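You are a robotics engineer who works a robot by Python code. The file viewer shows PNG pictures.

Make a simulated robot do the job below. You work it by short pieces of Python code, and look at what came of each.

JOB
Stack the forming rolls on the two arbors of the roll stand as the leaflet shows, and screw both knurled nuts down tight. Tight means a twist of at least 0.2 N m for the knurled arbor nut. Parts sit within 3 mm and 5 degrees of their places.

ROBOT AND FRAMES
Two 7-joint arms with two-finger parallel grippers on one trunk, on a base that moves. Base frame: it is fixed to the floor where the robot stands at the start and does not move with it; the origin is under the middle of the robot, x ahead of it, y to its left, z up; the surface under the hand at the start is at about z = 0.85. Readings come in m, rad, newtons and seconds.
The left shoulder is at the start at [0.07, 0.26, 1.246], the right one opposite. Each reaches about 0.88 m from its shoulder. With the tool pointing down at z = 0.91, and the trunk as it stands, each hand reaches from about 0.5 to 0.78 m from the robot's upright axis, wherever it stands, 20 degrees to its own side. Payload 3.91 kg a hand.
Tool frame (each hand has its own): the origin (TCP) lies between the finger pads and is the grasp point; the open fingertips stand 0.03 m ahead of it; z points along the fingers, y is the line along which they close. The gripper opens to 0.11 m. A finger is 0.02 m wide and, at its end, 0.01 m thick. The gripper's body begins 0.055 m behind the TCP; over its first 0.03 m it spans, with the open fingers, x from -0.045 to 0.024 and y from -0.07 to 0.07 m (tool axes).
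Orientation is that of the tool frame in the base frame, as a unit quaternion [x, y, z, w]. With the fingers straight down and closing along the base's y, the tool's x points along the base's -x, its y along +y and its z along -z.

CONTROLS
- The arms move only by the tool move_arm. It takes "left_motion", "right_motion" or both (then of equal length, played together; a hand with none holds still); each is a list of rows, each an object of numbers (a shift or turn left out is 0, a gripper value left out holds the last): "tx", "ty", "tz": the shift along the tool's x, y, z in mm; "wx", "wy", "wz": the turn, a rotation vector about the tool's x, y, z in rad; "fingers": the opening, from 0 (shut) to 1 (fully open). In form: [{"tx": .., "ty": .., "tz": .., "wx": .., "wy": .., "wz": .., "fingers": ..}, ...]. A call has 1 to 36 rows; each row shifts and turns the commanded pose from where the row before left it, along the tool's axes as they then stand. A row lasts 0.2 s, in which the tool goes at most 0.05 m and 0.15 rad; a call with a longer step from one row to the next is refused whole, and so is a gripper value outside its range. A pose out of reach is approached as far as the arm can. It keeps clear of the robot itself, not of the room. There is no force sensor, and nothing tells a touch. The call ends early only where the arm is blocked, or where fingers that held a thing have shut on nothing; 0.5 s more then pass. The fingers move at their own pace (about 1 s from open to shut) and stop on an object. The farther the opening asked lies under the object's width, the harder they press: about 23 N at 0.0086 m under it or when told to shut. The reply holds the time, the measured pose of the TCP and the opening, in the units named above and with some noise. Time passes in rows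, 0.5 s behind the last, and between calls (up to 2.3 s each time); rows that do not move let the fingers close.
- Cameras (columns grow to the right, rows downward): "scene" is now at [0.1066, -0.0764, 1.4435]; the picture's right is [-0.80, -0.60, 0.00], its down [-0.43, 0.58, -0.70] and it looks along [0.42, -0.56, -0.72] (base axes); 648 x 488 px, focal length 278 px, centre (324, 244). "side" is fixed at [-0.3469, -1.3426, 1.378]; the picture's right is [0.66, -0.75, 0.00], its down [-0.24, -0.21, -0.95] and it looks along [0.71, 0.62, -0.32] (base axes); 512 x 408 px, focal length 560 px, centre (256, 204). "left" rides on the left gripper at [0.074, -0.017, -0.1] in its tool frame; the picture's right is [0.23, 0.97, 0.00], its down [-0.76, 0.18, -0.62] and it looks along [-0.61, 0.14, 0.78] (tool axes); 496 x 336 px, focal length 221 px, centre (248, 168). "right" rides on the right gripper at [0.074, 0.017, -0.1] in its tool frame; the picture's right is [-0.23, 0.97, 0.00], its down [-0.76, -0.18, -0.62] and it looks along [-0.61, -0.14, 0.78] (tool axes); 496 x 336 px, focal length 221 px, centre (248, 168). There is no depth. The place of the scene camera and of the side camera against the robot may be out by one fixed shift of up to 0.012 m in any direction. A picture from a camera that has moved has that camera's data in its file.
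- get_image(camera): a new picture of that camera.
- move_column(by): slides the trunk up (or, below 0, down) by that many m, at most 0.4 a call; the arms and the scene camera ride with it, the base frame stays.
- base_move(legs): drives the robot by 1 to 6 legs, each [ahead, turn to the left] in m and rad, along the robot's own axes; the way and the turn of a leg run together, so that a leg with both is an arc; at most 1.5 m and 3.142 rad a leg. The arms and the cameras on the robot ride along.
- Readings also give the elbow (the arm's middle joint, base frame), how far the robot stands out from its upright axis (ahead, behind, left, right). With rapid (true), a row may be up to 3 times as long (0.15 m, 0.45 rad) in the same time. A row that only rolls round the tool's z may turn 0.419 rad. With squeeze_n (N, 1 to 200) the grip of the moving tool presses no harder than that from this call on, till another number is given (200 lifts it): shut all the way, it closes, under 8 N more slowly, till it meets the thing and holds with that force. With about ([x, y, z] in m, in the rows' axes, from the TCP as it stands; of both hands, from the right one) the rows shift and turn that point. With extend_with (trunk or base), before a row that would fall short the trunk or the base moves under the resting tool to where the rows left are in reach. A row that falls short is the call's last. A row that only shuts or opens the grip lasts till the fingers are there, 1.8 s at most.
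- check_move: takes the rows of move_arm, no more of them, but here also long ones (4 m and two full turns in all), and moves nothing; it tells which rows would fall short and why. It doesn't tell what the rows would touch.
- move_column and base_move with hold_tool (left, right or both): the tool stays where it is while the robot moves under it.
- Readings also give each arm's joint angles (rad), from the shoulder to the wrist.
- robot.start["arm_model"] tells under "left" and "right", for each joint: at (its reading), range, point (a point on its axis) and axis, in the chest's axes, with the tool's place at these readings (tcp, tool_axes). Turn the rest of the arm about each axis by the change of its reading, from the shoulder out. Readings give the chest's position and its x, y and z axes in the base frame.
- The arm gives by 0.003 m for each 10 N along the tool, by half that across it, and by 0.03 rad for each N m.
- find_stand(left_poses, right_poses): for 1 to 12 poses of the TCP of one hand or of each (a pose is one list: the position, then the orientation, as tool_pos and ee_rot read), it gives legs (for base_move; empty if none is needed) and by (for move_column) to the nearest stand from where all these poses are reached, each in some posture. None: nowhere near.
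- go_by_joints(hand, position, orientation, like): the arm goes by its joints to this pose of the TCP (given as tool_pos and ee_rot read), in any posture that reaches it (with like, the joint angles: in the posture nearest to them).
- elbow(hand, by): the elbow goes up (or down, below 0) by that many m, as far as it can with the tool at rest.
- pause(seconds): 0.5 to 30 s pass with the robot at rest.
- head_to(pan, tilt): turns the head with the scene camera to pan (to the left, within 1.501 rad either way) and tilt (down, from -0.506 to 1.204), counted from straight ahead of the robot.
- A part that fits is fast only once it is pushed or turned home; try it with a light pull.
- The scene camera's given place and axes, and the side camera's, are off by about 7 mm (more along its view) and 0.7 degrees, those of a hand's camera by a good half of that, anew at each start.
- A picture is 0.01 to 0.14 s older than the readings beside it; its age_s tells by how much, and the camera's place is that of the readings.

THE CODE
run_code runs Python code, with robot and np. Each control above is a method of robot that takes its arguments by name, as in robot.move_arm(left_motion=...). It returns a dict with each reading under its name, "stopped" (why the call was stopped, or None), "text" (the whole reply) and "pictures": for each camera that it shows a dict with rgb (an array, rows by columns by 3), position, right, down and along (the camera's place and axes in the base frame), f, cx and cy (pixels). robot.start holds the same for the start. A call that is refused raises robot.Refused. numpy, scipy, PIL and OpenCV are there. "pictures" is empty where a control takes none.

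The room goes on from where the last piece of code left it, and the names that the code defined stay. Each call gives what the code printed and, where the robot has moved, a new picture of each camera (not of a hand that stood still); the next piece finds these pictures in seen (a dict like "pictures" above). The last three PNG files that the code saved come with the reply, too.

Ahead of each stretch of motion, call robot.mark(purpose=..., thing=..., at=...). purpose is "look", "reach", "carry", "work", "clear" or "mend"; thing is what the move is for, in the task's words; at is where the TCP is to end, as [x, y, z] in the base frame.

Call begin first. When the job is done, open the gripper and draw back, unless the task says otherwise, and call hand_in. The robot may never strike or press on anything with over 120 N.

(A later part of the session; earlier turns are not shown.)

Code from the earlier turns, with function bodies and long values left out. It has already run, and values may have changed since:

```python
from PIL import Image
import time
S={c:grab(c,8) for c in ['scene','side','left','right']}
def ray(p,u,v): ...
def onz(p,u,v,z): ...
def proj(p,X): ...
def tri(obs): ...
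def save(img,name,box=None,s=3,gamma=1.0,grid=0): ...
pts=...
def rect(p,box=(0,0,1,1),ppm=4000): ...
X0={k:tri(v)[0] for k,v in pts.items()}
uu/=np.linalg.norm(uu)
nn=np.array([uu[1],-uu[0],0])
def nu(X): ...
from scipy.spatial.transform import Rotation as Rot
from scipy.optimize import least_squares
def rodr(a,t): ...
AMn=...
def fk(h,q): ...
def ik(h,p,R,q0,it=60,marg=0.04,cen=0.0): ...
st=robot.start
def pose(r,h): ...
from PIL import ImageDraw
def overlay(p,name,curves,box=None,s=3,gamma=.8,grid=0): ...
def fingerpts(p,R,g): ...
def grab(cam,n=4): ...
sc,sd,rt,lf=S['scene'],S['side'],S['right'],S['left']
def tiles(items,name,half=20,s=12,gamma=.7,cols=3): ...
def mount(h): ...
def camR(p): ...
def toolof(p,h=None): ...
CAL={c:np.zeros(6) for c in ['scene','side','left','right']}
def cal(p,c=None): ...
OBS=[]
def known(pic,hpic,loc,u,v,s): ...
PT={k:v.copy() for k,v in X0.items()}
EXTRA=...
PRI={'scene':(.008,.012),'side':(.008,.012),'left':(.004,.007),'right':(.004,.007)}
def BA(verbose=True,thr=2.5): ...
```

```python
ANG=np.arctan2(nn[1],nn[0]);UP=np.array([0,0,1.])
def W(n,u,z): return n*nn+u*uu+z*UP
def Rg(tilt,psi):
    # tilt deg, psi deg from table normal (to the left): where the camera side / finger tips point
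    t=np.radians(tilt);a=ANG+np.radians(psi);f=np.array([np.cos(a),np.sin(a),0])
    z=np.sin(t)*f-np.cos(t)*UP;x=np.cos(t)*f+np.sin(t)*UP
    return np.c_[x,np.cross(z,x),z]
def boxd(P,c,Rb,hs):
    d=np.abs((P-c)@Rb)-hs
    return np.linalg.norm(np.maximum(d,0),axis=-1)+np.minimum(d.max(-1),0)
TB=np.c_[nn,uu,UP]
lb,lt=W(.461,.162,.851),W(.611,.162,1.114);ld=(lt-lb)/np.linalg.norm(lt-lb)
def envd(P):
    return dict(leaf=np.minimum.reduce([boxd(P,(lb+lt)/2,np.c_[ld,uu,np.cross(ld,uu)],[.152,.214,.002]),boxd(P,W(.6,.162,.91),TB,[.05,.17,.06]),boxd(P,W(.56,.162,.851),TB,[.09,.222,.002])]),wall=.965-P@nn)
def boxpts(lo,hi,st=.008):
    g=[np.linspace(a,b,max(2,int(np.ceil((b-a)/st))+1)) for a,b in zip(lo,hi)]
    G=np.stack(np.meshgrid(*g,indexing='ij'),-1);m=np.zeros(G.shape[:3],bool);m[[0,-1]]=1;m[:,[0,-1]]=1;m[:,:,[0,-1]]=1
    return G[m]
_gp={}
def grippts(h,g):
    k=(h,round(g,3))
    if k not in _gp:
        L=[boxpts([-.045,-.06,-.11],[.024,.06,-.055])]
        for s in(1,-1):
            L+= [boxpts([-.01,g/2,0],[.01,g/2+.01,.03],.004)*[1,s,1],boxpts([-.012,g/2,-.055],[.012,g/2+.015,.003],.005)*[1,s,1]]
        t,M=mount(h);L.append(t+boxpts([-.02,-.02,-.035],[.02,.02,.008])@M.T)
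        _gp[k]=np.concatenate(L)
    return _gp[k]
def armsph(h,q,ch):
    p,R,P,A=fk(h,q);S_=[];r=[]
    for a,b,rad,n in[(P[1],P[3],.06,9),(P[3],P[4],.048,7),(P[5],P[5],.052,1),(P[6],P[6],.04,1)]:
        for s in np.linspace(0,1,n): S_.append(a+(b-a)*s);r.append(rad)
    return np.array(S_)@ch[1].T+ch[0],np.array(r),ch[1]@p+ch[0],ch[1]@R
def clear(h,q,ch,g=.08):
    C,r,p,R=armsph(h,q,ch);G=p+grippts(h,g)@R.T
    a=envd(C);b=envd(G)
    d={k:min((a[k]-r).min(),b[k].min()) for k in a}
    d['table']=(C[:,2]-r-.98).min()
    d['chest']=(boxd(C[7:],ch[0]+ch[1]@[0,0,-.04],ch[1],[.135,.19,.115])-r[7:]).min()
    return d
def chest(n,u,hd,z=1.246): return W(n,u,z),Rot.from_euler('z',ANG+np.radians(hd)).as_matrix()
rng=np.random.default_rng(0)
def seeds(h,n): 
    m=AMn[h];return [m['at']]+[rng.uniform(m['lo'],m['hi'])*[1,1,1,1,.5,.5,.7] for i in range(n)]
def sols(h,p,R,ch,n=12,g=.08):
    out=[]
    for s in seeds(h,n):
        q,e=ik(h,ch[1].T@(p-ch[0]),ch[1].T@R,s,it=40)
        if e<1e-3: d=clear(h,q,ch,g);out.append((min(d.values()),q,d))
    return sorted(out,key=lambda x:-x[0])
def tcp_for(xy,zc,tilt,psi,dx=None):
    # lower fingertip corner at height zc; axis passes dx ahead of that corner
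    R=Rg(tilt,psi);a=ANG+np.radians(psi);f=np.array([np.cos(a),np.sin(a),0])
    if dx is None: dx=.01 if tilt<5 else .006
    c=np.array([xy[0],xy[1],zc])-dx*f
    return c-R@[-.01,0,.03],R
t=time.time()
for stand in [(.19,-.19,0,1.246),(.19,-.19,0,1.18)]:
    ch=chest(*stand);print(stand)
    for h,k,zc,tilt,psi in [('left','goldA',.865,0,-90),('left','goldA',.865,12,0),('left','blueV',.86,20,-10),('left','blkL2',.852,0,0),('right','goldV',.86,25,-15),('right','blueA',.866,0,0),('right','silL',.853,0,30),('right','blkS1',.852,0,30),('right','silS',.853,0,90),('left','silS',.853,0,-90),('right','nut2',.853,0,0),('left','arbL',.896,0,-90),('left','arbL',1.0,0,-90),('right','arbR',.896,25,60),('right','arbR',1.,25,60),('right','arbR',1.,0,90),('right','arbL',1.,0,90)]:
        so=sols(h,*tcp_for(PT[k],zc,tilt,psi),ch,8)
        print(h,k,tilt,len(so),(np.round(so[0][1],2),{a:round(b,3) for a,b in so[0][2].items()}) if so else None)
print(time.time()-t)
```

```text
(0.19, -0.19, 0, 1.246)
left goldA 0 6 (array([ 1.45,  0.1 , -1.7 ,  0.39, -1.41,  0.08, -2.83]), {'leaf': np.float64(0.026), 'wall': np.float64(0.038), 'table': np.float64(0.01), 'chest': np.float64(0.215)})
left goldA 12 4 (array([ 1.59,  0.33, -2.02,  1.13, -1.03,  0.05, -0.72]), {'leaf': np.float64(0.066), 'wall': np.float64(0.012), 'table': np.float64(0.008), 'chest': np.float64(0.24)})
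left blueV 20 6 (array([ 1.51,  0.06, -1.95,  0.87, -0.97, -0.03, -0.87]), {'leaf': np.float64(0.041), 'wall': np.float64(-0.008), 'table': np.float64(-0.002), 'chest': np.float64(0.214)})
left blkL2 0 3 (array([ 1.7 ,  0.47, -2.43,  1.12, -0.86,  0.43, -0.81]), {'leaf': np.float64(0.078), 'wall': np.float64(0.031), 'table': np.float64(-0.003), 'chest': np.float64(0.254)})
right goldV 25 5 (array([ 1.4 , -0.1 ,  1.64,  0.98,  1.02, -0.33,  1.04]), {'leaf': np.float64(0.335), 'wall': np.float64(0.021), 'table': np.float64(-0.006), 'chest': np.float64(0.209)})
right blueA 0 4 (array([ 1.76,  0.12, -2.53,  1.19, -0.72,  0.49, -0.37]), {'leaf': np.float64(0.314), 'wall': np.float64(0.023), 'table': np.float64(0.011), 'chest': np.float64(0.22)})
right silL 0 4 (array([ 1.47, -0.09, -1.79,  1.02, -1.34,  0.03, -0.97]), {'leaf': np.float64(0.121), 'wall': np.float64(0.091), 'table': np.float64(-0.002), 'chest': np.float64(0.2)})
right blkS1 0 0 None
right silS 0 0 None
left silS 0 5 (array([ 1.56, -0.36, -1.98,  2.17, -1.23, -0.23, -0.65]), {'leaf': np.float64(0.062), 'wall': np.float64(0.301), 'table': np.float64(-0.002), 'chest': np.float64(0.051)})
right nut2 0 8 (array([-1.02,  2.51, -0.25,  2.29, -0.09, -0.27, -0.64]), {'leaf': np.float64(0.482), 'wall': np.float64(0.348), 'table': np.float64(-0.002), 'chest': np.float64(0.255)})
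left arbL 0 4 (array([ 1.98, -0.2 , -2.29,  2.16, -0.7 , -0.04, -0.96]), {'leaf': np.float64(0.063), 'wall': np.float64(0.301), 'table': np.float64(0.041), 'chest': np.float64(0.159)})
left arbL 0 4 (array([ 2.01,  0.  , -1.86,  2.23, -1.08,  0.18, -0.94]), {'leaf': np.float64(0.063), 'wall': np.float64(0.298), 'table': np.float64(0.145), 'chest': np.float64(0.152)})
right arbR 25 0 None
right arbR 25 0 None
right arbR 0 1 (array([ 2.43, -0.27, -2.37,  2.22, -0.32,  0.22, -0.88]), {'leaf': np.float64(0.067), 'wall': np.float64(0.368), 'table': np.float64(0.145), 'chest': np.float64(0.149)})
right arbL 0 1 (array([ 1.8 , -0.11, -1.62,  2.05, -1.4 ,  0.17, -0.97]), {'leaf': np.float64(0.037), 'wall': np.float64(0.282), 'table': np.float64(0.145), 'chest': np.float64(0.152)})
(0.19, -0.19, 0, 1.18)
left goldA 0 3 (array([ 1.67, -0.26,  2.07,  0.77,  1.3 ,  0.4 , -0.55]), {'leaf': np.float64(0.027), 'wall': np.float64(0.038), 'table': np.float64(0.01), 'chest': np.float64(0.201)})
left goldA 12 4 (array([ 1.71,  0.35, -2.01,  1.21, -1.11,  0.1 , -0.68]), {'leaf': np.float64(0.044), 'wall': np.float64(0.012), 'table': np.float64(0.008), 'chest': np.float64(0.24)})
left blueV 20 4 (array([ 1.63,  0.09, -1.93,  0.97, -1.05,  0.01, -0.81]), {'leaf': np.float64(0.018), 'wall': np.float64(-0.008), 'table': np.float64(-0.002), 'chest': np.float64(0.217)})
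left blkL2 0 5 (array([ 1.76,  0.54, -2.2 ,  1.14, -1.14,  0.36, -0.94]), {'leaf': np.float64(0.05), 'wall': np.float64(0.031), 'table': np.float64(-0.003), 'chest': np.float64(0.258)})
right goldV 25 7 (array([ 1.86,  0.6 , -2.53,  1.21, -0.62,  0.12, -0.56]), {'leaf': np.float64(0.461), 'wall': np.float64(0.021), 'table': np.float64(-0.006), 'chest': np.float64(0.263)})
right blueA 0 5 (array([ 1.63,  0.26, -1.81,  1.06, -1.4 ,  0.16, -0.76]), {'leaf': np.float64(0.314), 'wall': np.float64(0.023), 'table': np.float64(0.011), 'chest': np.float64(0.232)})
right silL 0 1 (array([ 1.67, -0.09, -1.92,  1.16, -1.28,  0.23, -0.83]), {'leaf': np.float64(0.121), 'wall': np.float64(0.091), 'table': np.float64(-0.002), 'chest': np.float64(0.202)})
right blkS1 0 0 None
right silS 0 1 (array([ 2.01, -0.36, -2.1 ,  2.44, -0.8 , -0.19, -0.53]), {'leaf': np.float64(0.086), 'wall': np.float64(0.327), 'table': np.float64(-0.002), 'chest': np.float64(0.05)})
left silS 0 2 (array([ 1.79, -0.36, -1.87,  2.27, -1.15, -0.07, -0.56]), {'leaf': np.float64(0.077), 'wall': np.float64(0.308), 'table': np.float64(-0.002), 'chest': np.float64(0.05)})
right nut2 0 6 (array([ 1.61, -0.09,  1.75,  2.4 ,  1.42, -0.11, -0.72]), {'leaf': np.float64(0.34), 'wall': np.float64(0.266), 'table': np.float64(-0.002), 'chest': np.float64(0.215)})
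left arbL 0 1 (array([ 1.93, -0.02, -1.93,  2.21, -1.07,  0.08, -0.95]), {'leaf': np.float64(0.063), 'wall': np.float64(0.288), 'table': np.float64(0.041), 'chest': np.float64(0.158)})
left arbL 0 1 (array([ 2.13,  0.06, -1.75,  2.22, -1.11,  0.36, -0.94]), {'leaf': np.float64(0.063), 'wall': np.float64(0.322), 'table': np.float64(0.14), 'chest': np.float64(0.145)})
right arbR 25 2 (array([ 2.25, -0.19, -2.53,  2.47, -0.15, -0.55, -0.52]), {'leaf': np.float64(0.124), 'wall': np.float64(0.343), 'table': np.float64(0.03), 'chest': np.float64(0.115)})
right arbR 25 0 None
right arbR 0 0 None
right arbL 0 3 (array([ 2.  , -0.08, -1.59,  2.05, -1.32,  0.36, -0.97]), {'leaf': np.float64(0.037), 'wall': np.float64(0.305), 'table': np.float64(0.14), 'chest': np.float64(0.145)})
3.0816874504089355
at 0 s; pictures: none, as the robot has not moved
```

```python
def rx(a,t):
    return Rot.from_rotvec(np.outer(t,a)).as_matrix()
N=3000000
m=AMn['right'];Q=rng.uniform(m['lo'][:4],m['hi'][:4],(N,4))
R3=rx([0,-1,0],Q[:,0])@rx([-1,0,0],Q[:,1])@rx([0,0,-1],Q[:,2])
E=np.array([.07,-.26,0])+R3@np.array([.031,0,-.378])
R4=R3@rx([0,-1,0],Q[:,3]);J5=E+R4@np.array([-.031,0,-.2325])
k=(E[:,2]>-.05)&(J5[:,2]<E[:,2]+.02);Q,E,R4,J5=Q[k],E[k],R4[k],J5[k];del R3
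def wmap(d):
    dl=np.einsum('nij,i->nj',R4,d)
    q6=np.arcsin(dl[:,0]);q5=np.arctan2(-dl[:,1],-dl[:,2])
    J6=J5+np.einsum('nij,nj->ni',R4,np.c_[0*q5,-np.sin(q5),-np.cos(q5)])*.0775
    q=np.c_[Q,q5,q6];mg=np.minimum(q-m['lo'][:6],m['hi'][:6]-q).min(1)
    return J6,mg,q
J6,mg,qq=wmap(np.array([0,0,-1.]))
i=np.argmax(mg);print(np.round(fk('right',np.r_[qq[i],0])[0],3),J6[i])
for fam,sel in [('A',qq[:,1]<1.5),('B',qq[:,1]>1.64)]:
  for z in (-.18,-.02):
    print(fam,z);ys=np.arange(.15,-.96,-.05);print('     '+' '.join('%4.0f'%(y*100) for y in ys))
    s=sel&(np.abs(J6[:,2]-z)<.02)&(mg>0);Js,ms=J6[s],mg[s]
    for x in np.arange(.75,-.01,-.05):
        row=[]
        for y in ys:
            t=(np.abs(Js[:,0]-x)<.015)&(np.abs(Js[:,1]-y)<.015);row.append('%4.0f'%(ms[t].max()*100) if t.any() else '   .')
        print('%4.0f '%(x*100)+' '.join(row))
```

```text
.    .    .    .    .    .    .    .    .    .    .
  70    .    .    .    .    .    .    9   20   28   12   26    0    .    .    .    .    .    .    .    .    .    .    .
  65    .    .    .    8   24   33   40   38   37   39   40   35   36   32    0    .    .    .    .    .    .    .    .
  60    .    .   10   21   37   42   31   40   42   39   41   40   40   37   38   31    .    .    .    .    .    .    .
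  55    .    4   19   30   42   39   41   39   39   41   41   41   42   42   41   38   35    .    .    .    .    .    .
  50    .   10   23   32   44   43   38   41   41   39   41   38   42   43   43   42   40   34    .    .    .    .    .
  45    .    9   25   26   44   42   36   42   40   41   40   36   40   39   42   44   44   39   37    .    .    .    .
  40    2   11   22   30   44   37   38   38   39   39   39   35   38   43   39   45   40   43   37   29    .    .    .
  35    .   12   19   28   40   36   27   27   22   25   25   31   36   44   45   43   43   47   42   39    .    .    .
  30    .    2   17   24   29   24   13   10    9    8   15   21   32   37   44   45   47   43   44   42   42    .    .
  25    .    .    9   18   21   10    3    .    .    .    2    8   20   33   38   48   47   48   49   41   45    .    .
  20    .    .    .    2    6    1    .    .    .    .    .    .   10   22   35   47   49   53   50   47   47   27    .
  15    .    .    .    .    .    .    .    .    .    .    .    .    4   17   31   43   56   58   58   55   49   47    .
  10    .    .    .    .    .    .    .    .    .    .    .    .    .   15   28   46   56   66   66   67   61   49    .
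   5    .    .    .    .    .    .    .    .    .    .    .    .    1   14   29   44   62   71   67   71   70   41    .
  -0    .    .    .    .    .    .    .    .    .    .    .    .    3   16   30   46   62   71   73   65   66   41    .
A -0.02
       15   10    5   -0   -5  -10  -15  -20  -25  -30  -35  -40  -45  -50  -55  -60  -65  -70  -75  -80  -85  -90  -95
  75    .    .    .    .    .    .    .    .    .    .    .    .    .    .    .    .    .    .    .    .    .    .    .
  70    .    .    .    .    .   10   19   22   21   21   19   11    .    .    .    .    .    .    .    .    .    .    .
  65    .    .    2   15   24   33   31   30   27   29   29   27   27   28   12    .    .    .    .    .    .    .    .
  60    .    .   11   23   27   38   35   32   32   30   29   28   36   38   35   30    7    .    .    .    .    .    .
  55    .    5   18   33   40   41   33   33   36   30   30   29   36   43   40   42   36   16    .    .    .    .    .
  50    .   14   26   36   42   38   39   35   36   30   25   26   26   44   47   46   43   37   24    .    .    .    .
  45    3   13   29   37   34   39   43   41   39   33   25   23   33   42   50   52   50   45   41   20    .    .    .
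  40    3   16   28   41   43   35   29   24   22   21   24   23   35   45   51   57   53   55   53   43    7    .    .
  35    2   15   27   36   27   22   12    7    4    5    9   15   24   39   49   55   60   54   55   52   37    .    .
  30    .   11   21   26   16    5    .    .    .    .    .    0   13   23   39   49   61   55   63   59   55   18    .
  25    .    5   17   16    3    .    .    .    .    .    .    .    .   12   25   41   58   68   65   63   61   54    .
  20    .    .    7    7    .    .    .    .    .    .    .    .    .    4   17   35   53   63   66   60   61   50   12
  15    .    .    .    .    .    .    .    .    .    .    .    .    .    .   11   27   47   59   59   54   53   43   36
  10    .    .    .    .    .    .    .    .    .    .    .    .    .    .    8   26   45   53   55   52   48   30   29
   5    .    .    .    .    .    .    .    .    .    .    .    .    .    .    8   26   45   49   48   46   38   20   14
  -0    .    .    .    .    .    .    .    .    .    .    .    .    .    .    9   29   48   47   41   38   29    2    .
B -0.18
       15   10    5   -0   -5  -10  -15  -20  -25  -30  -35  -40  -45  -50  -55  -60  -65  -70  -75  -80  -85  -90  -95
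  75    .    .    .    .    .    .    .    .    .    .    .    .    .    .    .    .    .    .    .    .    .    .    .
  70    .    .    .    .    .    .    .    .    .    .    .    .    .    .    .    .    .    .    .    .    .    .    .
  65    .    .    .    .    .    .    .    .    .    .    .    .    .    .    .    .    .    .    .    .    .    .    .
  60    .    .    .    .    .    .    .    .    .    .    .    .    .    .    .    .    .    .    .    .    .    .    .
  55    .    .    .    .    .    .    .    .    .    .    .    .    .    .    .    .    .    .    .    .    .    .    .
  50    .    .    .    .    .    .    .    .    .    .    .    .    1    .    2    1    .    .    .    .    .    .    .
  45    .    .    .    .    .    .    .    .    .    .    .    3    8   11   13   12    6    4    .    .    .    .    .
  40    .    .    .    .    .    .    .    .    .    .    4    6   13   22   25   28   25   19    6    .    .    .    .
  35    .    .    .    .    .    .    .    .    .    .    6   12   18   34   40   48   51   42   31    6    .    .    .
  30    .    .    .    .    .    .    .    .    .    .    4   13   23   37   51   63   71   69   62   37    9    .    .
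  25    .    .    .    .    .    .    .    .    .    .    .    6   19   30   45   57   77   73   80   73   34    .    .
  20    .    .    .    .    .    .    .    .    .    .    .    0   11   24   39   53   66   77   80   83   77   10    .
  15    .    .    .    .    .    .    .    .    .    .    .    .    5   19   32   48   64   70   74   81   87   57    .
  10    .    .    .    .    .    .    .    .    .    .    .    .    1   14   28   43   59   65   68   77   87   84    .
   5    .    .    .    .    .    .    .    .    .    .    .    .    1   14   28   43   58   64   68   74   84   81    .
  -0    .    .    .    .    .    .    .    .    .    .    .    .    5   16   30   46   60   69   72   81   84   50    .
B -0.02
       15   10    5   -0   -5  -10  -15  -20  -25  -30  -35  -40  -45  -50  -55  -60  -65  -70  -75  -80  -85  -90  -95
  75    .    .    .    .    .    .    .    .    .    .    .    .    .    .    .    .    .    .    .    .    .    .    .
  70    .    .    .    .    .    .    .    .    .    .    .    .    .    .    .    .    .    .    .    .    .    .    .
  65    .    .    .    .    .    .    .    .    .    .    .    .    .    .    .    .    .    .    .    .    .    .    .
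  60    .    .    .    .    .    .    .    .    .    .    0    1    4    7    6    3    1    .    .    .    .    .    .
  55    .    .    .    .    .    .    .    .    .    2    6   13   19   18   20   22   18   14    .    .    .    .    .
  50    .    .    .    .    .    .    .    .    .    9   15   22   26   29   32   30   30   25   18    .    .    .    .
  45    .    .    .    .    .    .    .    .    2   12   24   33   35   36   41   38   42   41   31   18    .    .    .
  40    .    .    .    .    .    .    .    .   10   16   24   30   40   43   46   43   48   49   46   36   11    .    .
  35    .    .    .    .    .    .    .    .    3    4    8   16   27   37   49   46   49   49   52   52   37    .    .
  30    .    .    .    .    .    .    .    .    .    .    .    1   12   25   38   47   49   51   54   53   57   35    .
  25    .    .    .    .    .    .    .    .    .    .    .    .    .   13   27   40   48   48   54   57   61   56    .
  20    .    .    .    .    .    .    .    .    .    .    .    .    .    4   18   35   42   45   50   56   60   66   36
  15    .    .    .    .    .    .    .    .    .    .    .    .    .    .   12   30   40   40   45   52   60   71   46
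  10    .    .    .    .    .    .    .    .    .    .    .    .    .    .    9   24   30   35   39   50   54   68   54
   5    .    .    .    .    .    .    .    .    .    .    .    .    .    .    9   22   29   35   37   46   54   69   55
  -0    .    .    .    .    .    .    .    .    .    .    .    .    .    .   12   27   35   38   47   50   58   68   50
at 0 s; pictures: none, as the robot has not moved
```

```python
del Q,E,R4,J5,J6,mg,qq
LO,HI=AMn['right']['lo'],AMn['right']['hi']
def allik(h,p,R,ch,n=120):
    p=ch[1].T@(p-ch[0]);R=ch[1].T@R;d=R[:,2].copy();xx=R[:,0].copy();w=p-.19*d
    if h=='left': d[1]*=-1;w[1]*=-1;xx[1]*=-1
    V=w-[.0698,-.26,0];L=np.linalg.norm(V)
    q5=np.linspace(-1.46,1.46,n);b=np.c_[np.full(n,-.031),-.0775*np.sin(q5),-.2325-.0775*np.cos(q5)]
    la=np.hypot(.031,.378);lb=np.hypot(b[:,0],b[:,2]);c=(L*L-la*la-(b*b).sum(1))/(2*la*lb)
    ok=np.abs(c)<1;q5,b,c=q5[ok],b[ok],c[ok]
    if not len(c): return np.zeros((0,7)),None,None
    aa=np.arctan2(.031,.378);ab=np.arctan2(b[:,0],-b[:,2]);q4=np.arccos(c)+aa-ab
    a=np.c_[la*np.sin(aa-q4),0*q4,-la*np.cos(aa-q4)];v=a+b
    A=v[:,0];B=-v[:,1]*np.sin(q5)-v[:,2]*np.cos(q5);c=(V@d)/np.hypot(A,B);ok=np.abs(c)<1
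    if not ok.any(): return np.zeros((0,7)),None,None
    q5,q4,v,a,A,B,c=[np.concatenate([x[ok]]*2) for x in(q5,q4,v,a,A,B,c)];k=len(c)//2
    q6=np.arctan2(A,B)+np.arccos(c)*np.r_[np.ones(k),-np.ones(k)]
    dl=np.c_[np.sin(q6),-np.cos(q6)*np.sin(q5),-np.cos(q6)*np.cos(q5)]
    def fr(v,d):
        e1=v/np.linalg.norm(v,axis=-1,keepdims=True);e2=np.cross(e1,d);e2/=np.linalg.norm(e2,axis=-1,keepdims=True);return np.stack([e1,e2,np.cross(e1,e2)],-1)
    R4=fr(V,d)@fr(v,dl).transpose(0,2,1);R3=R4@rx([0,1,0],q4)
    e=Rot.from_matrix(R3).as_euler('YXZ');q1,q2,q3=(-e).T
    R6=R4@rx([-1,0,0],q5)@rx([0,-1,0],q6);xl=np.einsum('nij,i->nj',R6,xx);q7=np.arctan2(xl[:,1],-xl[:,0])
    wr=lambda x:(x+np.pi)%(2*np.pi)-np.pi
    Qs=np.r_[np.c_[q1,q2,q3,q4,q5,q6,q7],np.c_[wr(q1+np.pi),np.pi-q2,wr(q3+np.pi),q4,q5,q6,q7]]
    E=np.array([.0698,-.26,0])+np.einsum('nij,nj->ni',R4,a);F=E+R4@np.array([-.031,0,-.2325])
    if h=='left':E[:,1]*=-1;F[:,1]*=-1
    E=np.r_[E,E]@ch[1].T+ch[0];F=np.r_[F,F]@ch[1].T+ch[0]
    return Qs,E,F
def best(h,p,R,ch,fam='A'):
    Qs,E,F=allik(h,p,R,ch)
    if not len(Qs): return -1,None
    mg=np.minimum(Qs-LO,HI-Qs)[:,:6].min(1);mg=np.minimum(mg,(Qs[:,3]-.3)*.6)
    cl=np.minimum.reduce([envd(E)['leaf']-.06,envd(F)['leaf']-.048,envd((E+F)/2)['leaf']-.048])
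    sc_=np.minimum(mg,(cl-.01)*6)
    sel=(Qs[:,1]<1.57)&(Qs[:,2]<0) if fam=='A' else (Qs[:,1]>1.57)
    if not sel.any(): return -1,None
    i=np.argmax(np.where(sel,sc_,-9));return sc_[i],Qs[i]
ch0=(np.array([0,0,1.246]),np.eye(3))
s_,q=best('left',*tcp_for(PT['arbL'],.9,10,-60),chest(.19,-.19,0));print(s_,q,armsph('left',q,chest(.19,-.19,0))[2:],tcp_for(PT['arbL'],.9,10,-60))
# layer 1 from the present stand
for z in(1.246,1.33):
  for fam in 'AB':
    print(z,fam,[(k,round(best('right',*tcp_for(PT[k],zc,24,psi),(np.array([0,0,z]),np.eye(3)),fam)[0],2)) for k,zc,psi in[('blkL1',.852,0),('blkL1',.852,40),('arbL',.87,-25),('arbL',1.0,-25),('blkS2',.852,-20),('blkS1',.852,30),('arbR',.87,40),('arbR',1.,40),('arbR',1.,80)]])
for psi in(-10,-20,-25,-30,-40):
    print(psi,[round(envd((lambda p,R:p+grippts('left',.07)@R.T)(*tcp_for(PT['arbL'],z,24,psi,.009)))['leaf'].min(),4) for z in(.87,.93,1.)])
```

```text
0.24910566825251346 [ 1.6380334   0.06781082 -1.8769822   2.26416433 -1.21462185 -0.29481317 -0.46838536] (array([ 0.44405549, -0.33982333,  0.93143772]), array([[ 0.15429724, -0.98765149,  0.02714697],
       [-0.97259703, -0.15666718, -0.17178633],
       [ 0.17391809,  0.00010304, -0.98476019]])) (array([ 0.44314193, -0.34020476,  0.93128071]), array([[ 0.15434091, -0.98764278,  0.02721447],
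       [-0.97263826, -0.15672187, -0.17150237],
       [ 0.17364818,  0.        , -0.98480775]]))
1.246 A [('blkL1', -1), ('blkL1', -1), ('arbL', np.float64(0.2)), ('arbL', np.float64(0.11)), ('blkS2', np.float64(0.33)), ('blkS1', np.float64(0.45)), ('arbR', np.float64(0.28)), ('arbR', np.float64(0.12)), ('arbR', np.float64(0.34))]
1.246 B [('blkL1', np.float64(0.22)), ('blkL1', np.float64(0.4)), ('arbL', np.float64(-0.13)), ('arbL', np.float64(0.06)), ('blkS2', np.float64(-0.21)), ('blkS1', np.float64(-0.15)), ('arbR', np.float64(0.16)), ('arbR', np.float64(0.13)), ('arbR', np.float64(0.33))]
1.33 A [('blkL1', -1), ('blkL1', -1), ('arbL', np.float64(0.26)), ('arbL', np.float64(0.19)), ('blkS2', np.float64(0.19)), ('blkS1', np.float64(0.49)), ('arbR', np.float64(0.46)), ('arbR', np.float64(0.2)), ('arbR', np.float64(0.41))]
1.33 B [('blkL1', np.float64(0.4)), ('blkL1', np.float64(0.55)), ('arbL', np.float64(-0.28)), ('arbL', np.float64(-0.05)), ('blkS2', np.float64(-0.61)), ('blkS1', np.float64(-0.34)), ('arbR', np.float64(-0.17)), ('arbR', np.float64(0.2)), ('arbR', np.float64(0.37))]
-10 [np.float64(0.0423), np.float64(0.0505), np.float64(0.0609)]
-20 [np.float64(0.0312), np.float64(0.0459), np.float64(0.0577)]
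-25 [np.float64(0.0244), np.float64(0.0418), np.float64(0.0563)]
-30 [np.float64(0.0189), np.float64(0.0367), np.float64(0.0555)]
-40 [np.float64(0.0096), np.float64(0.0242), np.float64(0.0527)]
at 0 s; pictures: none, as the robot has not moved
```

```python
def task(ch,k,zc,arb,zs,hands,tilts,psis,ppsis=(-30,0,30)):
    bb=(-9,)
    for h in hands:
        for tl in tilts:
            a=max((best(h,*tcp_for(PT[k],zc,tl,ps),ch)[0],ps) for ps in (ppsis if tl else (0,)))
            if a[0]<bb[0]: continue
            b=max((min(best(h,*tcp_for(PT[arb],z,tl,ps),ch)[0] for z in(zs,1.0)),ps) for ps in (psis if tl else (0,)))
            c=(round(float(min(a[0],b[0])),2),h[0],tl,a[1],b[1])
            if c[0]>bb[0]:bb=c
    return bb
def evalst(st_):
    ch=chest(*st_);o={}
    o['L2t']=task(ch,'blkL2',.852,'arbL',.87,['left'],[24],[-25,-32])
    o['L1t']=task(ch,'blkL1',.852,'arbL',.87,['right'],[24],[-25,-32],(0,60,120,180))
    o['L2']=task(ch,'blkL2',.852,'arbL',.95,['left'],[0],[0])
    o['L1']=task(ch,'blkL1',.852,'arbL',.95,['right','left'],[0],[0])
    o['S2t']=task(ch,'blkS2',.852,'arbR',.87,['right'],[24],[70,90])
    o['S1']=task(ch,'blkS1',.852,'arbR',.95,['right','left'],[0],[0])
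    o['gA']=task(ch,'goldA',.865,'arbL',.895,['left'],[0],[0])
    o['gV']=task(ch,'goldV',.86,'arbR',.89,['right'],[24],[70,90])
    o['sS']=task(ch,'silS',.853,'arbL',.905,['right','left'],[0],[0])
    o['bA']=task(ch,'blueA',.867,'arbR',.935,['right'],[0],[0])
    o['bV']=task(ch,'blueV',.863,'arbL',.93,['left'],[0,12,20],[-45,-60])
    o['n2']=task(ch,'nut2',.853,'arbR',.96,['right'],[0],[0])
    return o
t=time.time();RES=[]
for n in(.16,.19):
  for u in(-.25,-.2,-.15):
    for hd in(-15,0,15):
      for z in(1.246,):
        o=evalst((n,u,hd,z));print((n,u,hd,z),' '.join('%s:%.2f%s'%(k,v[0],v[1]+str(v[2]) if k in('bV',) else '') for k,v in o.items()))
print(time.time()-t)
```

```text
(0.16, -0.25, -15, 1.246) L2t:-0.26 L1t:-0.29 L2:0.00 L1:0.00 S2t:0.34 S1:0.10 gA:0.00 gV:-1.00 sS:0.00 bA:-1.00 bV:0.00l0 n2:0.03
(0.16, -0.25, 0, 1.246) L2t:-0.04 L1t:-0.15 L2:0.21 L1:0.01 S2t:0.34 S1:0.32 gA:-0.01 gV:0.34 sS:0.23 bA:0.25 bV:0.05l20 n2:0.22
(0.16, -0.25, 15, 1.246) L2t:0.08 L1t:0.03 L2:-1.00 L1:-0.16 S2t:0.09 S1:0.15 gA:-1.00 gV:0.09 sS:0.21 bA:0.30 bV:-1.00l0 n2:0.07
(0.16, -0.2, -15, 1.246) L2t:-0.16 L1t:-0.17 L2:0.10 L1:0.02 S2t:0.46 S1:0.22 gA:0.10 gV:-1.00 sS:0.10 bA:-0.02 bV:0.10l0 n2:0.15
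(0.16, -0.2, 0, 1.246) L2t:0.05 L1t:-0.05 L2:0.28 L1:-0.03 S2t:0.24 S1:0.31 gA:-0.00 gV:0.24 sS:0.21 bA:0.32 bV:0.12l20 n2:0.30
(0.16, -0.2, 15, 1.246) L2t:0.10 L1t:0.05 L2:-1.00 L1:-0.20 S2t:0.00 S1:0.16 gA:-1.00 gV:0.00 sS:0.08 bA:0.16 bV:-1.00l0 n2:-1.00
(0.16, -0.15, -15, 1.246) L2t:-0.04 L1t:-0.11 L2:0.22 L1:0.15 S2t:0.43 S1:0.37 gA:0.22 gV:-1.00 sS:0.20 bA:0.07 bV:0.08l12 n2:0.27
(0.16, -0.15, 0, 1.246) L2t:0.16 L1t:0.03 L2:0.31 L1:-0.04 S2t:0.17 S1:0.21 gA:-0.06 gV:0.17 sS:0.15 bA:0.31 bV:0.17l20 n2:0.31
(0.16, -0.15, 15, 1.246) L2t:0.12 L1t:0.06 L2:-0.20 L1:-0.19 S2t:-0.07 S1:0.06 gA:-1.00 gV:-0.07 sS:-0.03 bA:0.06 bV:-1.00l0 n2:-1.00
(0.19, -0.25, -15, 1.246) L2t:-0.33 L1t:-0.31 L2:-0.08 L1:-0.08 S2t:0.34 S1:0.03 gA:-0.08 gV:0.25 sS:-0.08 bA:0.02 bV:-0.08l0 n2:0.02
(0.19, -0.25, 0, 1.246) L2t:-0.12 L1t:-0.20 L2:0.15 L1:-0.06 S2t:0.25 S1:0.26 gA:0.15 gV:0.25 sS:0.15 bA:0.23 bV:0.03l12 n2:0.13
(0.19, -0.25, 15, 1.246) L2t:0.09 L1t:-0.03 L2:-0.09 L1:-0.13 S2t:0.02 S1:0.22 gA:-1.00 gV:0.02 sS:0.17 bA:0.22 bV:-0.04l20 n2:-0.22
(0.19, -0.2, -15, 1.246) L2t:-0.22 L1t:-0.19 L2:0.03 L1:0.02 S2t:0.39 S1:0.15 gA:0.03 gV:0.19 sS:0.03 bA:0.12 bV:0.03l0 n2:0.15
(0.19, -0.2, 0, 1.246) L2t:-0.02 L1t:-0.11 L2:0.26 L1:-0.10 S2t:0.15 S1:0.29 gA:0.26 gV:0.15 sS:0.15 bA:0.33 bV:0.12l12 n2:0.21
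(0.19, -0.2, 15, 1.246) L2t:0.16 L1t:-0.02 L2:-0.08 L1:-0.23 S2t:-0.08 S1:0.09 gA:-1.00 gV:-0.08 sS:0.03 bA:0.09 bV:-0.08l20 n2:-1.00
(0.19, -0.15, -15, 1.246) L2t:-0.10 L1t:-0.16 L2:0.15 L1:0.07 S2t:0.32 S1:0.30 gA:0.15 gV:0.05 sS:0.13 bA:0.18 bV:0.15l0 n2:0.26
(0.19, -0.15, 0, 1.246) L2t:0.09 L1t:-0.03 L2:0.30 L1:-0.11 S2t:0.07 S1:0.19 gA:0.26 gV:0.07 sS:0.08 bA:0.21 bV:0.13l12 n2:0.21
(0.19, -0.15, 15, 1.246) L2t:0.14 L1t:-0.02 L2:0.02 L1:-0.23 S2t:-0.15 S1:-0.02 gA:-1.00 gV:-0.15 sS:-0.07 bA:-0.02 bV:-1.00l0 n2:-1.00
1.6694996356964111
at 0 s; pictures: none, as the robot has not moved
```

```python
for n in(.17,.19):
  for u,hd in((-.18,0),(-.15,0),(-.12,-5)):
      for z in(1.246,1.30,1.35,1.41):
        o=evalst((n,u,hd,z));print((n,u,hd,z),' '.join('%s:%.2f%s'%(k,v[0],v[1]+str(v[2]) if k in('bV','L1','sS','S1') else '') for k,v in o.items()))
```

```text
(0.17, -0.18, 0, 1.246) L2t:0.07 L1t:-0.04 L2:0.32 L1:-0.06r0 S2t:0.17 S1:0.27l0 gA:0.13 gV:0.17 sS:0.19r0 bA:0.34 bV:0.13l20 n2:0.31
(0.17, -0.18, 0, 1.3) L2t:0.11 L1t:-0.04 L2:0.29 L1:0.07r0 S2t:0.21 S1:0.25l0 gA:-0.03 gV:0.21 sS:0.24r0 bA:0.31 bV:0.16l20 n2:0.37
(0.17, -0.18, 0, 1.35) L2t:0.17 L1t:-0.03 L2:0.19 L1:0.21r0 S2t:0.28 S1:0.25l0 gA:0.01 gV:0.20 sS:0.27r0 bA:0.36 bV:0.03l20 n2:0.37
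(0.17, -0.18, 0, 1.41) L2t:0.28 L1t:-0.04 L2:-0.01 L1:0.27r0 S2t:0.39 S1:0.25l0 gA:-1.00 gV:-1.00 sS:0.27r0 bA:0.21 bV:-1.00l0 n2:0.37
(0.17, -0.15, 0, 1.246) L2t:0.14 L1t:0.01 L2:0.31 L1:-0.06r0 S2t:0.13 S1:0.20l0 gA:0.10 gV:0.13 sS:0.12r0 bA:0.27 bV:0.19l20 n2:0.27
(0.17, -0.15, 0, 1.3) L2t:0.18 L1t:0.01 L2:0.30 L1:0.07r0 S2t:0.17 S1:0.19l0 gA:-0.08 gV:0.17 sS:0.25r0 bA:0.31 bV:0.12l20 n2:0.31
(0.17, -0.15, 0, 1.35) L2t:0.23 L1t:0.02 L2:0.22 L1:0.21r0 S2t:0.24 S1:0.19l0 gA:0.01 gV:0.13 sS:0.33r0 bA:0.36 bV:0.02l20 n2:0.36
(0.17, -0.15, 0, 1.41) L2t:0.26 L1t:0.01 L2:-0.00 L1:0.33r0 S2t:0.35 S1:0.18l0 gA:-1.00 gV:-1.00 sS:0.33r0 bA:0.22 bV:-1.00l0 n2:0.42
(0.17, -0.12, -5, 1.246) L2t:0.15 L1t:0.02 L2:0.32 L1:0.01r0 S2t:0.18 S1:0.21l0 gA:0.26 gV:0.18 sS:0.13r0 bA:0.27 bV:0.18l20 n2:0.30
(0.17, -0.12, -5, 1.3) L2t:0.18 L1t:0.02 L2:0.30 L1:0.14r0 S2t:0.22 S1:0.20l0 gA:0.17 gV:0.01 sS:0.25r0 bA:0.30 bV:0.22l20 n2:0.33
(0.17, -0.12, -5, 1.35) L2t:0.21 L1t:0.03 L2:0.30 L1:0.28r0 S2t:0.29 S1:0.20l0 gA:0.01 gV:-1.00 sS:0.33r0 bA:0.26 bV:0.10l20 n2:0.38
(0.17, -0.12, -5, 1.41) L2t:0.23 L1t:0.02 L2:0.21 L1:0.33r0 S2t:0.40 S1:0.20l0 gA:-1.00 gV:-1.00 sS:0.33r0 bA:-0.02 bV:-1.00l0 n2:0.42
(0.19, -0.18, 0, 1.246) L2t:0.02 L1t:-0.08 L2:0.31 L1:-0.11r0 S2t:0.11 S1:0.25l0 gA:0.28 gV:0.11 sS:0.15r0 bA:0.28 bV:0.16l12 n2:0.25
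(0.19, -0.18, 0, 1.3) L2t:0.06 L1t:-0.08 L2:0.33 L1:0.02r0 S2t:0.15 S1:0.24l0 gA:0.20 gV:0.15 sS:0.20r0 bA:0.31 bV:0.11l20 n2:0.31
(0.19, -0.18, 0, 1.35) L2t:0.12 L1t:-0.07 L2:0.30 L1:0.17r0 S2t:0.22 S1:0.23l0 gA:0.05 gV:0.22 sS:0.23r0 bA:0.33 bV:0.17l20 n2:0.35
(0.19, -0.18, 0, 1.41) L2t:0.23 L1t:-0.08 L2:0.14 L1:0.25r0 S2t:0.33 S1:0.23l0 gA:0.00 gV:0.10 sS:0.25r0 bA:0.32 bV:-1.00l0 n2:0.35
(0.19, -0.15, 0, 1.246) L2t:0.09 L1t:-0.03 L2:0.30 L1:-0.11r0 S2t:0.07 S1:0.19l0 gA:0.26 gV:0.07 sS:0.08r0 bA:0.21 bV:0.13l12 n2:0.21
(0.19, -0.15, 0, 1.3) L2t:0.13 L1t:-0.03 L2:0.28 L1:0.02r0 S2t:0.11 S1:0.18l0 gA:0.18 gV:0.11 sS:0.20r0 bA:0.24 bV:0.17l20 n2:0.24
(0.19, -0.15, 0, 1.35) L2t:0.18 L1t:-0.02 L2:0.27 L1:0.17r0 S2t:0.17 S1:0.17l0 gA:0.01 gV:0.17 sS:0.28r0 bA:0.30 bV:0.13l20 n2:0.30
(0.19, -0.15, 0, 1.41) L2t:0.20 L1t:-0.03 L2:0.18 L1:0.31r0 S2t:0.29 S1:0.17l0 gA:-1.00 gV:-1.00 sS:0.31r0 bA:0.33 bV:-1.00l0 n2:0.40
(0.19, -0.12, -5, 1.246) L2t:0.10 L1t:-0.02 L2:0.30 L1:-0.05r0 S2t:0.12 S1:0.20l0 gA:0.28 gV:0.12 sS:0.08r0 bA:0.23 bV:0.23l12 n2:0.23
(0.19, -0.12, -5, 1.3) L2t:0.13 L1t:-0.02 L2:0.28 L1:0.09r0 S2t:0.16 S1:0.18l0 gA:0.28 gV:0.16 sS:0.20r0 bA:0.26 bV:0.17l20 n2:0.26
(0.19, -0.12, -5, 1.35) L2t:0.15 L1t:-0.01 L2:0.28 L1:0.23r0 S2t:0.22 S1:0.18l0 gA:0.21 gV:-0.54 sS:0.31r0 bA:0.32 bV:0.23l20 n2:0.32
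(0.19, -0.12, -5, 1.41) L2t:0.17 L1t:-0.02 L2:0.28 L1:0.31r0 S2t:0.33 S1:0.18l0 gA:0.08 gV:-1.00 sS:0.31r0 bA:0.21 bV:0.07l20 n2:0.41
at 0 s; pictures: none, as the robot has not moved
```

```python
ST=(.19,-.145,-2,1.31)
print(evalst(ST));ch=chest(*ST)
def scan(h,wps,ch,n=4):
    o=[]
    for a,b in zip(wps[:-1],wps[1:]):
        for s in np.linspace(0,1,n,endpoint=b is wps[-1]):
            w=np.array(a)*(1-s)+np.array(b)*s
            s_,q=best(h,*tcp_for(W(w[0],w[1],0),w[2],w[3],w[4]),ch)
            print(np.round(w,3),round(s_,2),None if q is None else (np.round(q,2),{k:round(float(v),3) for k,v in clear(h,q,ch).items()}))
scan('left',[(.82,.19,.852,24,-10),(.81,.17,1.0,24,-10),(.77,-.16,1.02,24,-25),(.536,-.16,1.,24,-28),(.536,-.16,.87,24,-28)],ch,3)
print()
scan('left',[(.911,-.09,.862,20,-45),(.85,-.11,.97,20,-45),(.536,-.16,1.,20,-50),(.536,-.16,.93,20,-50)],ch,3)
print()
scan('right',[(.90,-.649,.86,24,-20),(.8,-.55,1.,24,0),(.536,-.211,1.,24,80),(.536,-.211,.87,24,80)],ch,3)
tg=W(ST[0],ST[1],0);a1=np.arctan2(tg[1],tg[0]);print(tg,a1,np.hypot(*tg[:2]),ANG+np.radians(ST[2])-a1)
```

```text
{'L2t': (0.12, 'l', 24, 30, -25), 'L1t': (-0.04, 'r', 24, 180, -25), 'L2': (0.29, 'l', 0, 0, 0), 'L1': (0.07, 'r', 0, 0, 0), 'S2t': (0.15, 'r', 24, 0, 90), 'S1': (0.19, 'l', 0, 0, 0), 'gA': (0.22, 'l', 0, 0, 0), 'gV': (0.15, 'r', 24, -30, 90), 'sS': (0.24, 'r', 0, 0, 0), 'bA': (0.27, 'r', 0, 0, 0), 'bV': (0.16, 'l', 20, -30, -60), 'n2': (0.27, 'r', 0, 0, 0)}
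[  0.82    0.19    0.852  24.    -10.   ] 0.25 (array([ 1.56,  0.71, -2.3 ,  1.52, -0.5 , -0.24, -0.92]), {'leaf': 0.042, 'wall': 0.095, 'table': -0.013, 'chest': 0.276})
[  0.817   0.183   0.901  24.    -10.   ] 0.39 (array([ 1.57,  0.79, -2.08,  1.62, -0.72, -0.28, -0.95]), {'leaf': 0.067, 'wall': 0.099, 'table': 0.036, 'chest': 0.283})
[  0.813   0.177   0.951  24.    -10.   ] 0.57 (array([ 1.64,  0.83, -1.99,  1.7 , -0.87, -0.28, -0.89]), {'leaf': 0.071, 'wall': 0.102, 'table': 0.086, 'chest': 0.286})
[  0.81   0.17   1.    24.   -10.  ] 0.52 (array([ 1.77,  0.82, -2.03,  1.77, -0.94, -0.22, -0.8 ]), {'leaf': 0.093, 'wall': 0.105, 'table': 0.135, 'chest': 0.285})
[  0.797   0.06    1.007  24.    -15.   ] 0.5 (array([ 1.81,  0.59, -2.06,  1.85, -0.94, -0.26, -0.59]), {'leaf': 0.077, 'wall': 0.117, 'table': 0.142, 'chest': 0.261})
[  0.783  -0.05    1.013  24.    -20.   ] 0.5 (array([ 1.83,  0.33, -2.07,  1.82, -0.94, -0.24, -0.43]), {'leaf': 0.066, 'wall': 0.127, 'table': 0.148, 'chest': 0.233})
[  0.77  -0.16   1.02  24.   -25.  ] 0.48 (array([ 1.83,  0.08, -2.02,  1.69, -0.97, -0.19, -0.37]), {'leaf': 0.095, 'wall': 0.138, 'table': 0.155, 'chest': 0.209})
[  0.692  -0.16    1.013  24.    -26.   ] 0.45 (array([ 1.86,  0.05, -2.02,  1.96, -1.02, -0.31, -0.12]), {'leaf': 0.027, 'wall': 0.216, 'table': 0.148, 'chest': 0.204})
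[  0.614  -0.16    1.007  24.    -27.   ] 0.32 (array([ 1.85, -0.04, -1.99,  2.2 , -1.14, -0.42,  0.19]), {'leaf': 0.022, 'wall': 0.272, 'table': 0.142, 'chest': 0.16})
[  0.536  -0.16    1.     24.    -28.   ] 0.12 (array([ 1.94, -0.28, -2.05,  2.4 , -1.14, -0.5 ,  0.59]), {'leaf': 0.051, 'wall': 0.304, 'table': 0.135, 'chest': 0.078})
[  0.536  -0.16    0.935  24.    -28.   ] 0.15 (array([ 1.65, -0.25, -2.09,  2.29, -1.31, -0.66,  0.53]), {'leaf': 0.039, 'wall': 0.281, 'table': 0.07, 'chest': 0.083})
[  0.536  -0.16    0.87   24.    -28.   ] 0.23 (array([ 0.18,  0.16, -1.04,  2.17, -0.01, -1.78, -2.51]), {'leaf': 0.021, 'wall': 0.372, 'table': -0.099, 'chest': 0.104})

[  0.911  -0.09    0.862  20.    -45.   ] 0.25 (array([ 1.45, -0.01, -2.29,  0.72, -0.6 ,  0.34, -1.28]), {'leaf': 0.074, 'wall': -0.016, 'table': 0.001, 'chest': 0.205})
[  0.891  -0.097   0.898  20.    -45.   ] 0.4 (array([ 1.54,  0.07, -2.16,  0.96, -0.7 ,  0.2 , -1.26]), {'leaf': 0.108, 'wall': 0.004, 'table': 0.037, 'chest': 0.216})
[  0.87   -0.103   0.934  20.    -45.   ] 0.5 (array([ 1.6 ,  0.14, -2.06,  1.14, -0.8 ,  0.11, -1.22]), {'leaf': 0.13, 'wall': 0.025, 'table': 0.073, 'chest': 0.222})
[  0.85  -0.11   0.97  20.   -45.  ] 0.57 (array([ 1.64,  0.18, -1.97,  1.28, -0.9 ,  0.05, -1.17]), {'leaf': 0.141, 'wall': 0.045, 'table': 0.109, 'chest': 0.225})
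[  0.745  -0.127   0.98   20.    -46.667] 0.57 (array([ 1.73,  0.23, -2.  ,  1.74, -0.9 , -0.15, -0.86]), {'leaf': 0.06, 'wall': 0.15, 'table': 0.119, 'chest': 0.228})
[  0.641  -0.143   0.99   20.    -48.333] 0.43 (array([ 1.74,  0.17, -1.94,  2.09, -1.02, -0.32, -0.53]), {'leaf': 0.002, 'wall': 0.254, 'table': 0.129, 'chest': 0.214})
[  0.536  -0.16    1.     20.    -50.   ] 0.15 (array([ 2.13, -0.25, -2.3 ,  2.36, -0.55, -0.46, -0.09]), {'leaf': 0.042, 'wall': 0.323, 'table': 0.139, 'chest': 0.112})
[  0.536  -0.16    0.965  20.    -50.   ] 0.2 (array([ 1.93, -0.2 , -2.25,  2.32, -0.72, -0.53, -0.12]), {'leaf': 0.027, 'wall': 0.29, 'table': 0.104, 'chest': 0.112})
[  0.536  -0.16    0.93   20.    -50.   ] 0.26 (array([ 1.56, -0.03, -1.98,  2.26, -1.19, -0.61, -0.19]), {'leaf': 0.017, 'wall': 0.26, 'table': 0.069, 'chest': 0.113})

[  0.9    -0.649   0.86   24.    -20.   ] 0.27 (array([ 0.82,  0.39, -0.01,  0.75, -0.55, -1.12, -2.49]), {'leaf': 0.43, 'wall': 0.021, 'table': -0.005, 'chest': 0.206})
[  0.867  -0.616   0.907  24.    -13.333] 0.51 (array([ 1.53,  0.7 , -2.05,  1.14, -0.77, -0.1 , -0.87]), {'leaf': 0.476, 'wall': 0.052, 'table': 0.042, 'chest': 0.274})
[ 0.833 -0.583  0.953 24.    -6.667] 0.57 (array([ 1.61,  0.81, -1.96,  1.43, -0.9 , -0.19, -0.88]), {'leaf': 0.481, 'wall': 0.083, 'table': 0.088, 'chest': 0.285})
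[ 0.8  -0.55  1.   24.    0.  ] 0.52 (array([ 1.77,  0.86, -2.03,  1.67, -0.94, -0.19, -0.83]), {'leaf': 0.448, 'wall': 0.116, 'table': 0.135, 'chest': 0.288})
[ 0.712 -0.437  1.    24.    26.667] 0.45 (array([ 1.7 ,  0.89, -1.89,  2.06, -0.99, -0.28, -0.97]), {'leaf': 0.343, 'wall': 0.196, 'table': 0.135, 'chest': 0.291})
[ 0.624 -0.324  1.    24.    53.333] 0.2 (array([ 1.97,  0.58, -2.36,  2.32, -0.58, -0.33, -1.05]), {'leaf': 0.235, 'wall': 0.28, 'table': 0.135, 'chest': 0.208})
[ 0.536 -0.211  1.    24.    80.   ] 0.1 (array([ 2.04,  0.14, -2.46,  2.41, -0.28, -0.38, -1.16]), {'leaf': 0.138, 'wall': 0.309, 'table': 0.135, 'chest': 0.15})
[ 0.536 -0.211  0.935 24.    80.   ] 0.2 (array([ 1.76,  0.24, -2.35,  2.32, -0.45, -0.48, -1.28]), {'leaf': 0.123, 'wall': 0.286, 'table': 0.07, 'chest': 0.15})
[ 0.536 -0.211  0.87  24.    80.   ] 0.34 (array([ 1.08,  0.47, -1.62,  2.17, -1.12, -0.58, -1.54]), {'leaf': 0.114, 'wall': 0.35, 'table': 0.005, 'chest': 0.165})
[ 0.12547613 -0.20342257  0.        ] -1.018097265153232 0.23900836805434242 0.6169625292656902
at 0 s; pictures: none, as the robot has not moved
```

```python
robot.mark(purpose='reach',thing='forming rolls',at=[0.52,-0.43,1.22])
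r=robot.move_column(by=0.07);print(r['text'])
r=robot.base_move(legs=[[0,-1.018],[0.239,0],[0,0.617]]);print(r['text'])
if not r['stopped']:
    r=robot.head_to(pan=-0.1,tilt=0.98);print(r['text'])
LAST=r
```

```text
time_s: 1.5
left_tool_pos: [0.455, -0.0527, 1.2242]
left_ee_rot: [-0.001, 1.0, 0.001, -0.001]
left_finger_gap: 0.1101
left_joint angles: [2.316, -0.159, -2.005, 1.623, -0.955, 0.705, -2.869]
left_elbow: [0.3498, 0.1708, 1.5568]
right_tool_pos: [0.3939, -0.5019, 1.2953]
right_ee_rot: [0.001, 1.0, 0.0, 0.0]
right_finger_gap: 0.11
right_joint angles: [-0.183, 2.297, 0.3, 1.888, -1.358, 0.686, 2.147]
right_elbow: [0.1433, -0.538, 1.5635]
trunk travel left (down, up): [-0.826, 0.114]
robot x, y, heading: [0.0028, -0.0029, -0.002]
stands out: [0.505, 0.284, 0.325, 0.62]
chest position: [0.0007, 0.0002, 1.3151]
chest axes: [[1.0, 0.0, -0.0004], [0.0, 1.0, 0.0004], [0.0004, -0.0004, 1.0]]
head pan, tilt: [-0.932, 0.799]
time_s: 8.0
left_tool_pos: [0.5218, -0.4323, 1.2253]
left_ee_rot: [0.201, 0.98, 0.0, -0.001]
left_finger_gap: 0.1101
left_joint angles: [2.316, -0.159, -2.004, 1.621, -0.955, 0.705, -2.869]
left_elbow: [0.5169, -0.1821, 1.5567]
right_tool_pos: [0.2897, -0.8197, 1.295]
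right_ee_rot: [0.201, 0.98, 0.0, -0.001]
right_finger_gap: 0.11
right_joint angles: [-0.183, 2.297, 0.3, 1.888, -1.358, 0.686, 2.147]
right_elbow: [0.0499, -0.7546, 1.5656]
trunk travel left (down, up): [-0.825, 0.115]
robot x, y, heading: [0.1242, -0.2024, -0.412]
stands out: [0.505, 0.284, 0.326, 0.619]
chest position: [0.1263, -0.2047, 1.3154]
chest axes: [[0.9193, -0.3936, -0.0004], [0.3936, 0.9193, -0.0004], [0.0006, 0.0002, 1.0]]
head pan, tilt: [-0.932, 0.799]
time_s: 9.5
left_tool_pos: [0.5219, -0.4337, 1.2251]
left_ee_rot: [0.201, 0.98, 0.0, 0.0]
left_finger_gap: 0.1101
left_joint angles: [2.316, -0.159, -2.004, 1.621, -0.955, 0.705, -2.869]
left_elbow: [0.5169, -0.1821, 1.5567]
right_tool_pos: [0.2895, -0.8209, 1.2948]
right_ee_rot: [0.201, 0.98, 0.0, -0.001]
right_finger_gap: 0.11
right_joint angles: [-0.183, 2.297, 0.3, 1.888, -1.358, 0.686, 2.147]
right_elbow: [0.0455, -0.7544, 1.5634]
trunk travel left (down, up): [-0.825, 0.115]
robot x, y, heading: [0.1242, -0.2024, -0.412]
stands out: [0.505, 0.284, 0.325, 0.62]
chest position: [0.1249, -0.2059, 1.3151]
chest axes: [[0.9192, -0.3937, -0.0001], [0.3937, 0.9192, 0.0004], [0.0, -0.0004, 1.0]]
head pan, tilt: [-0.099, 0.979]
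at 10 s; pictures: scene, right, left, side
```

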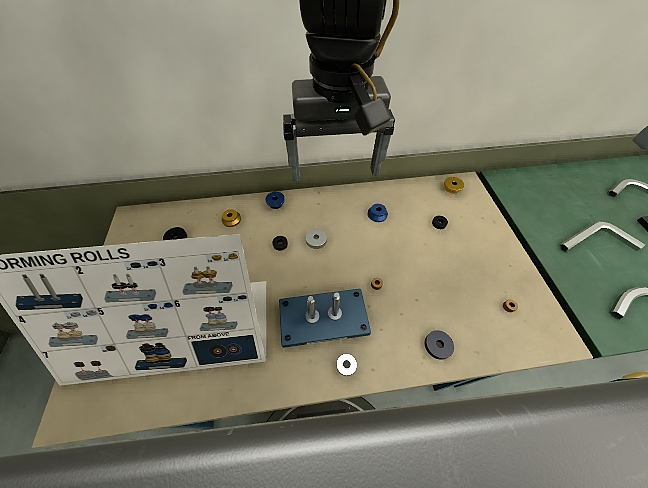

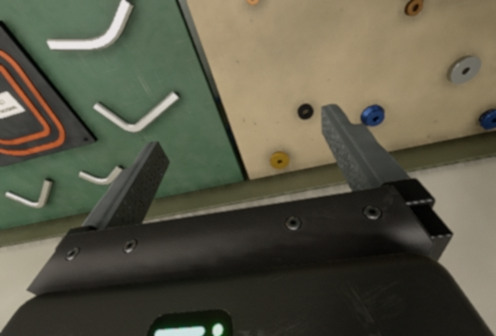

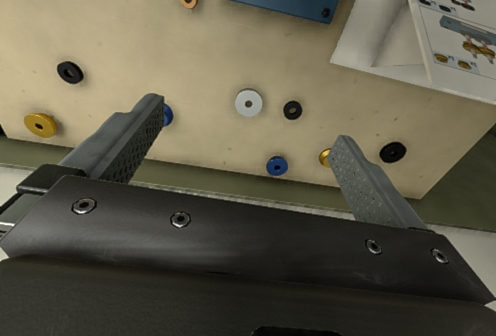

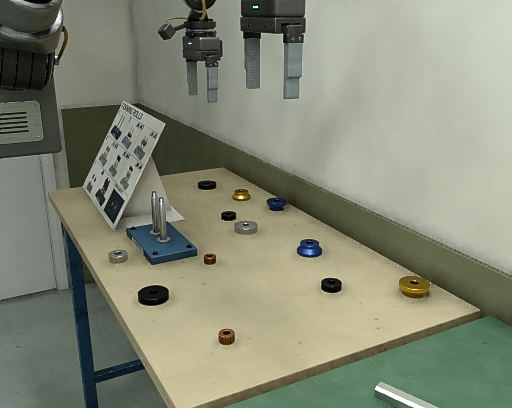

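```python
S2={c:grab(c,6) for c in ['scene','side','left','right']}
sc2,sd2,lf2,rt2=S2['scene'],S2['side'],S2['left'],S2['right']
allp=np.array(list(PT.values()))
overlay(cal(sc2),'a.png',[allp],(150,160,540,390),4,grid=10)
overlay(cal(lf2),'b.png',[allp],(10,0,420,190),4,grid=10)
TR=PT['leafTR'];BR=PT['leafBR'];BL=BR+.42*uu;TL=TR+.42*uu
save(rect(cal(sc2)),'c.png',s=1,gamma=.8)
```

```text
at 10 s; pictures: a.png, b.png, c.png
```

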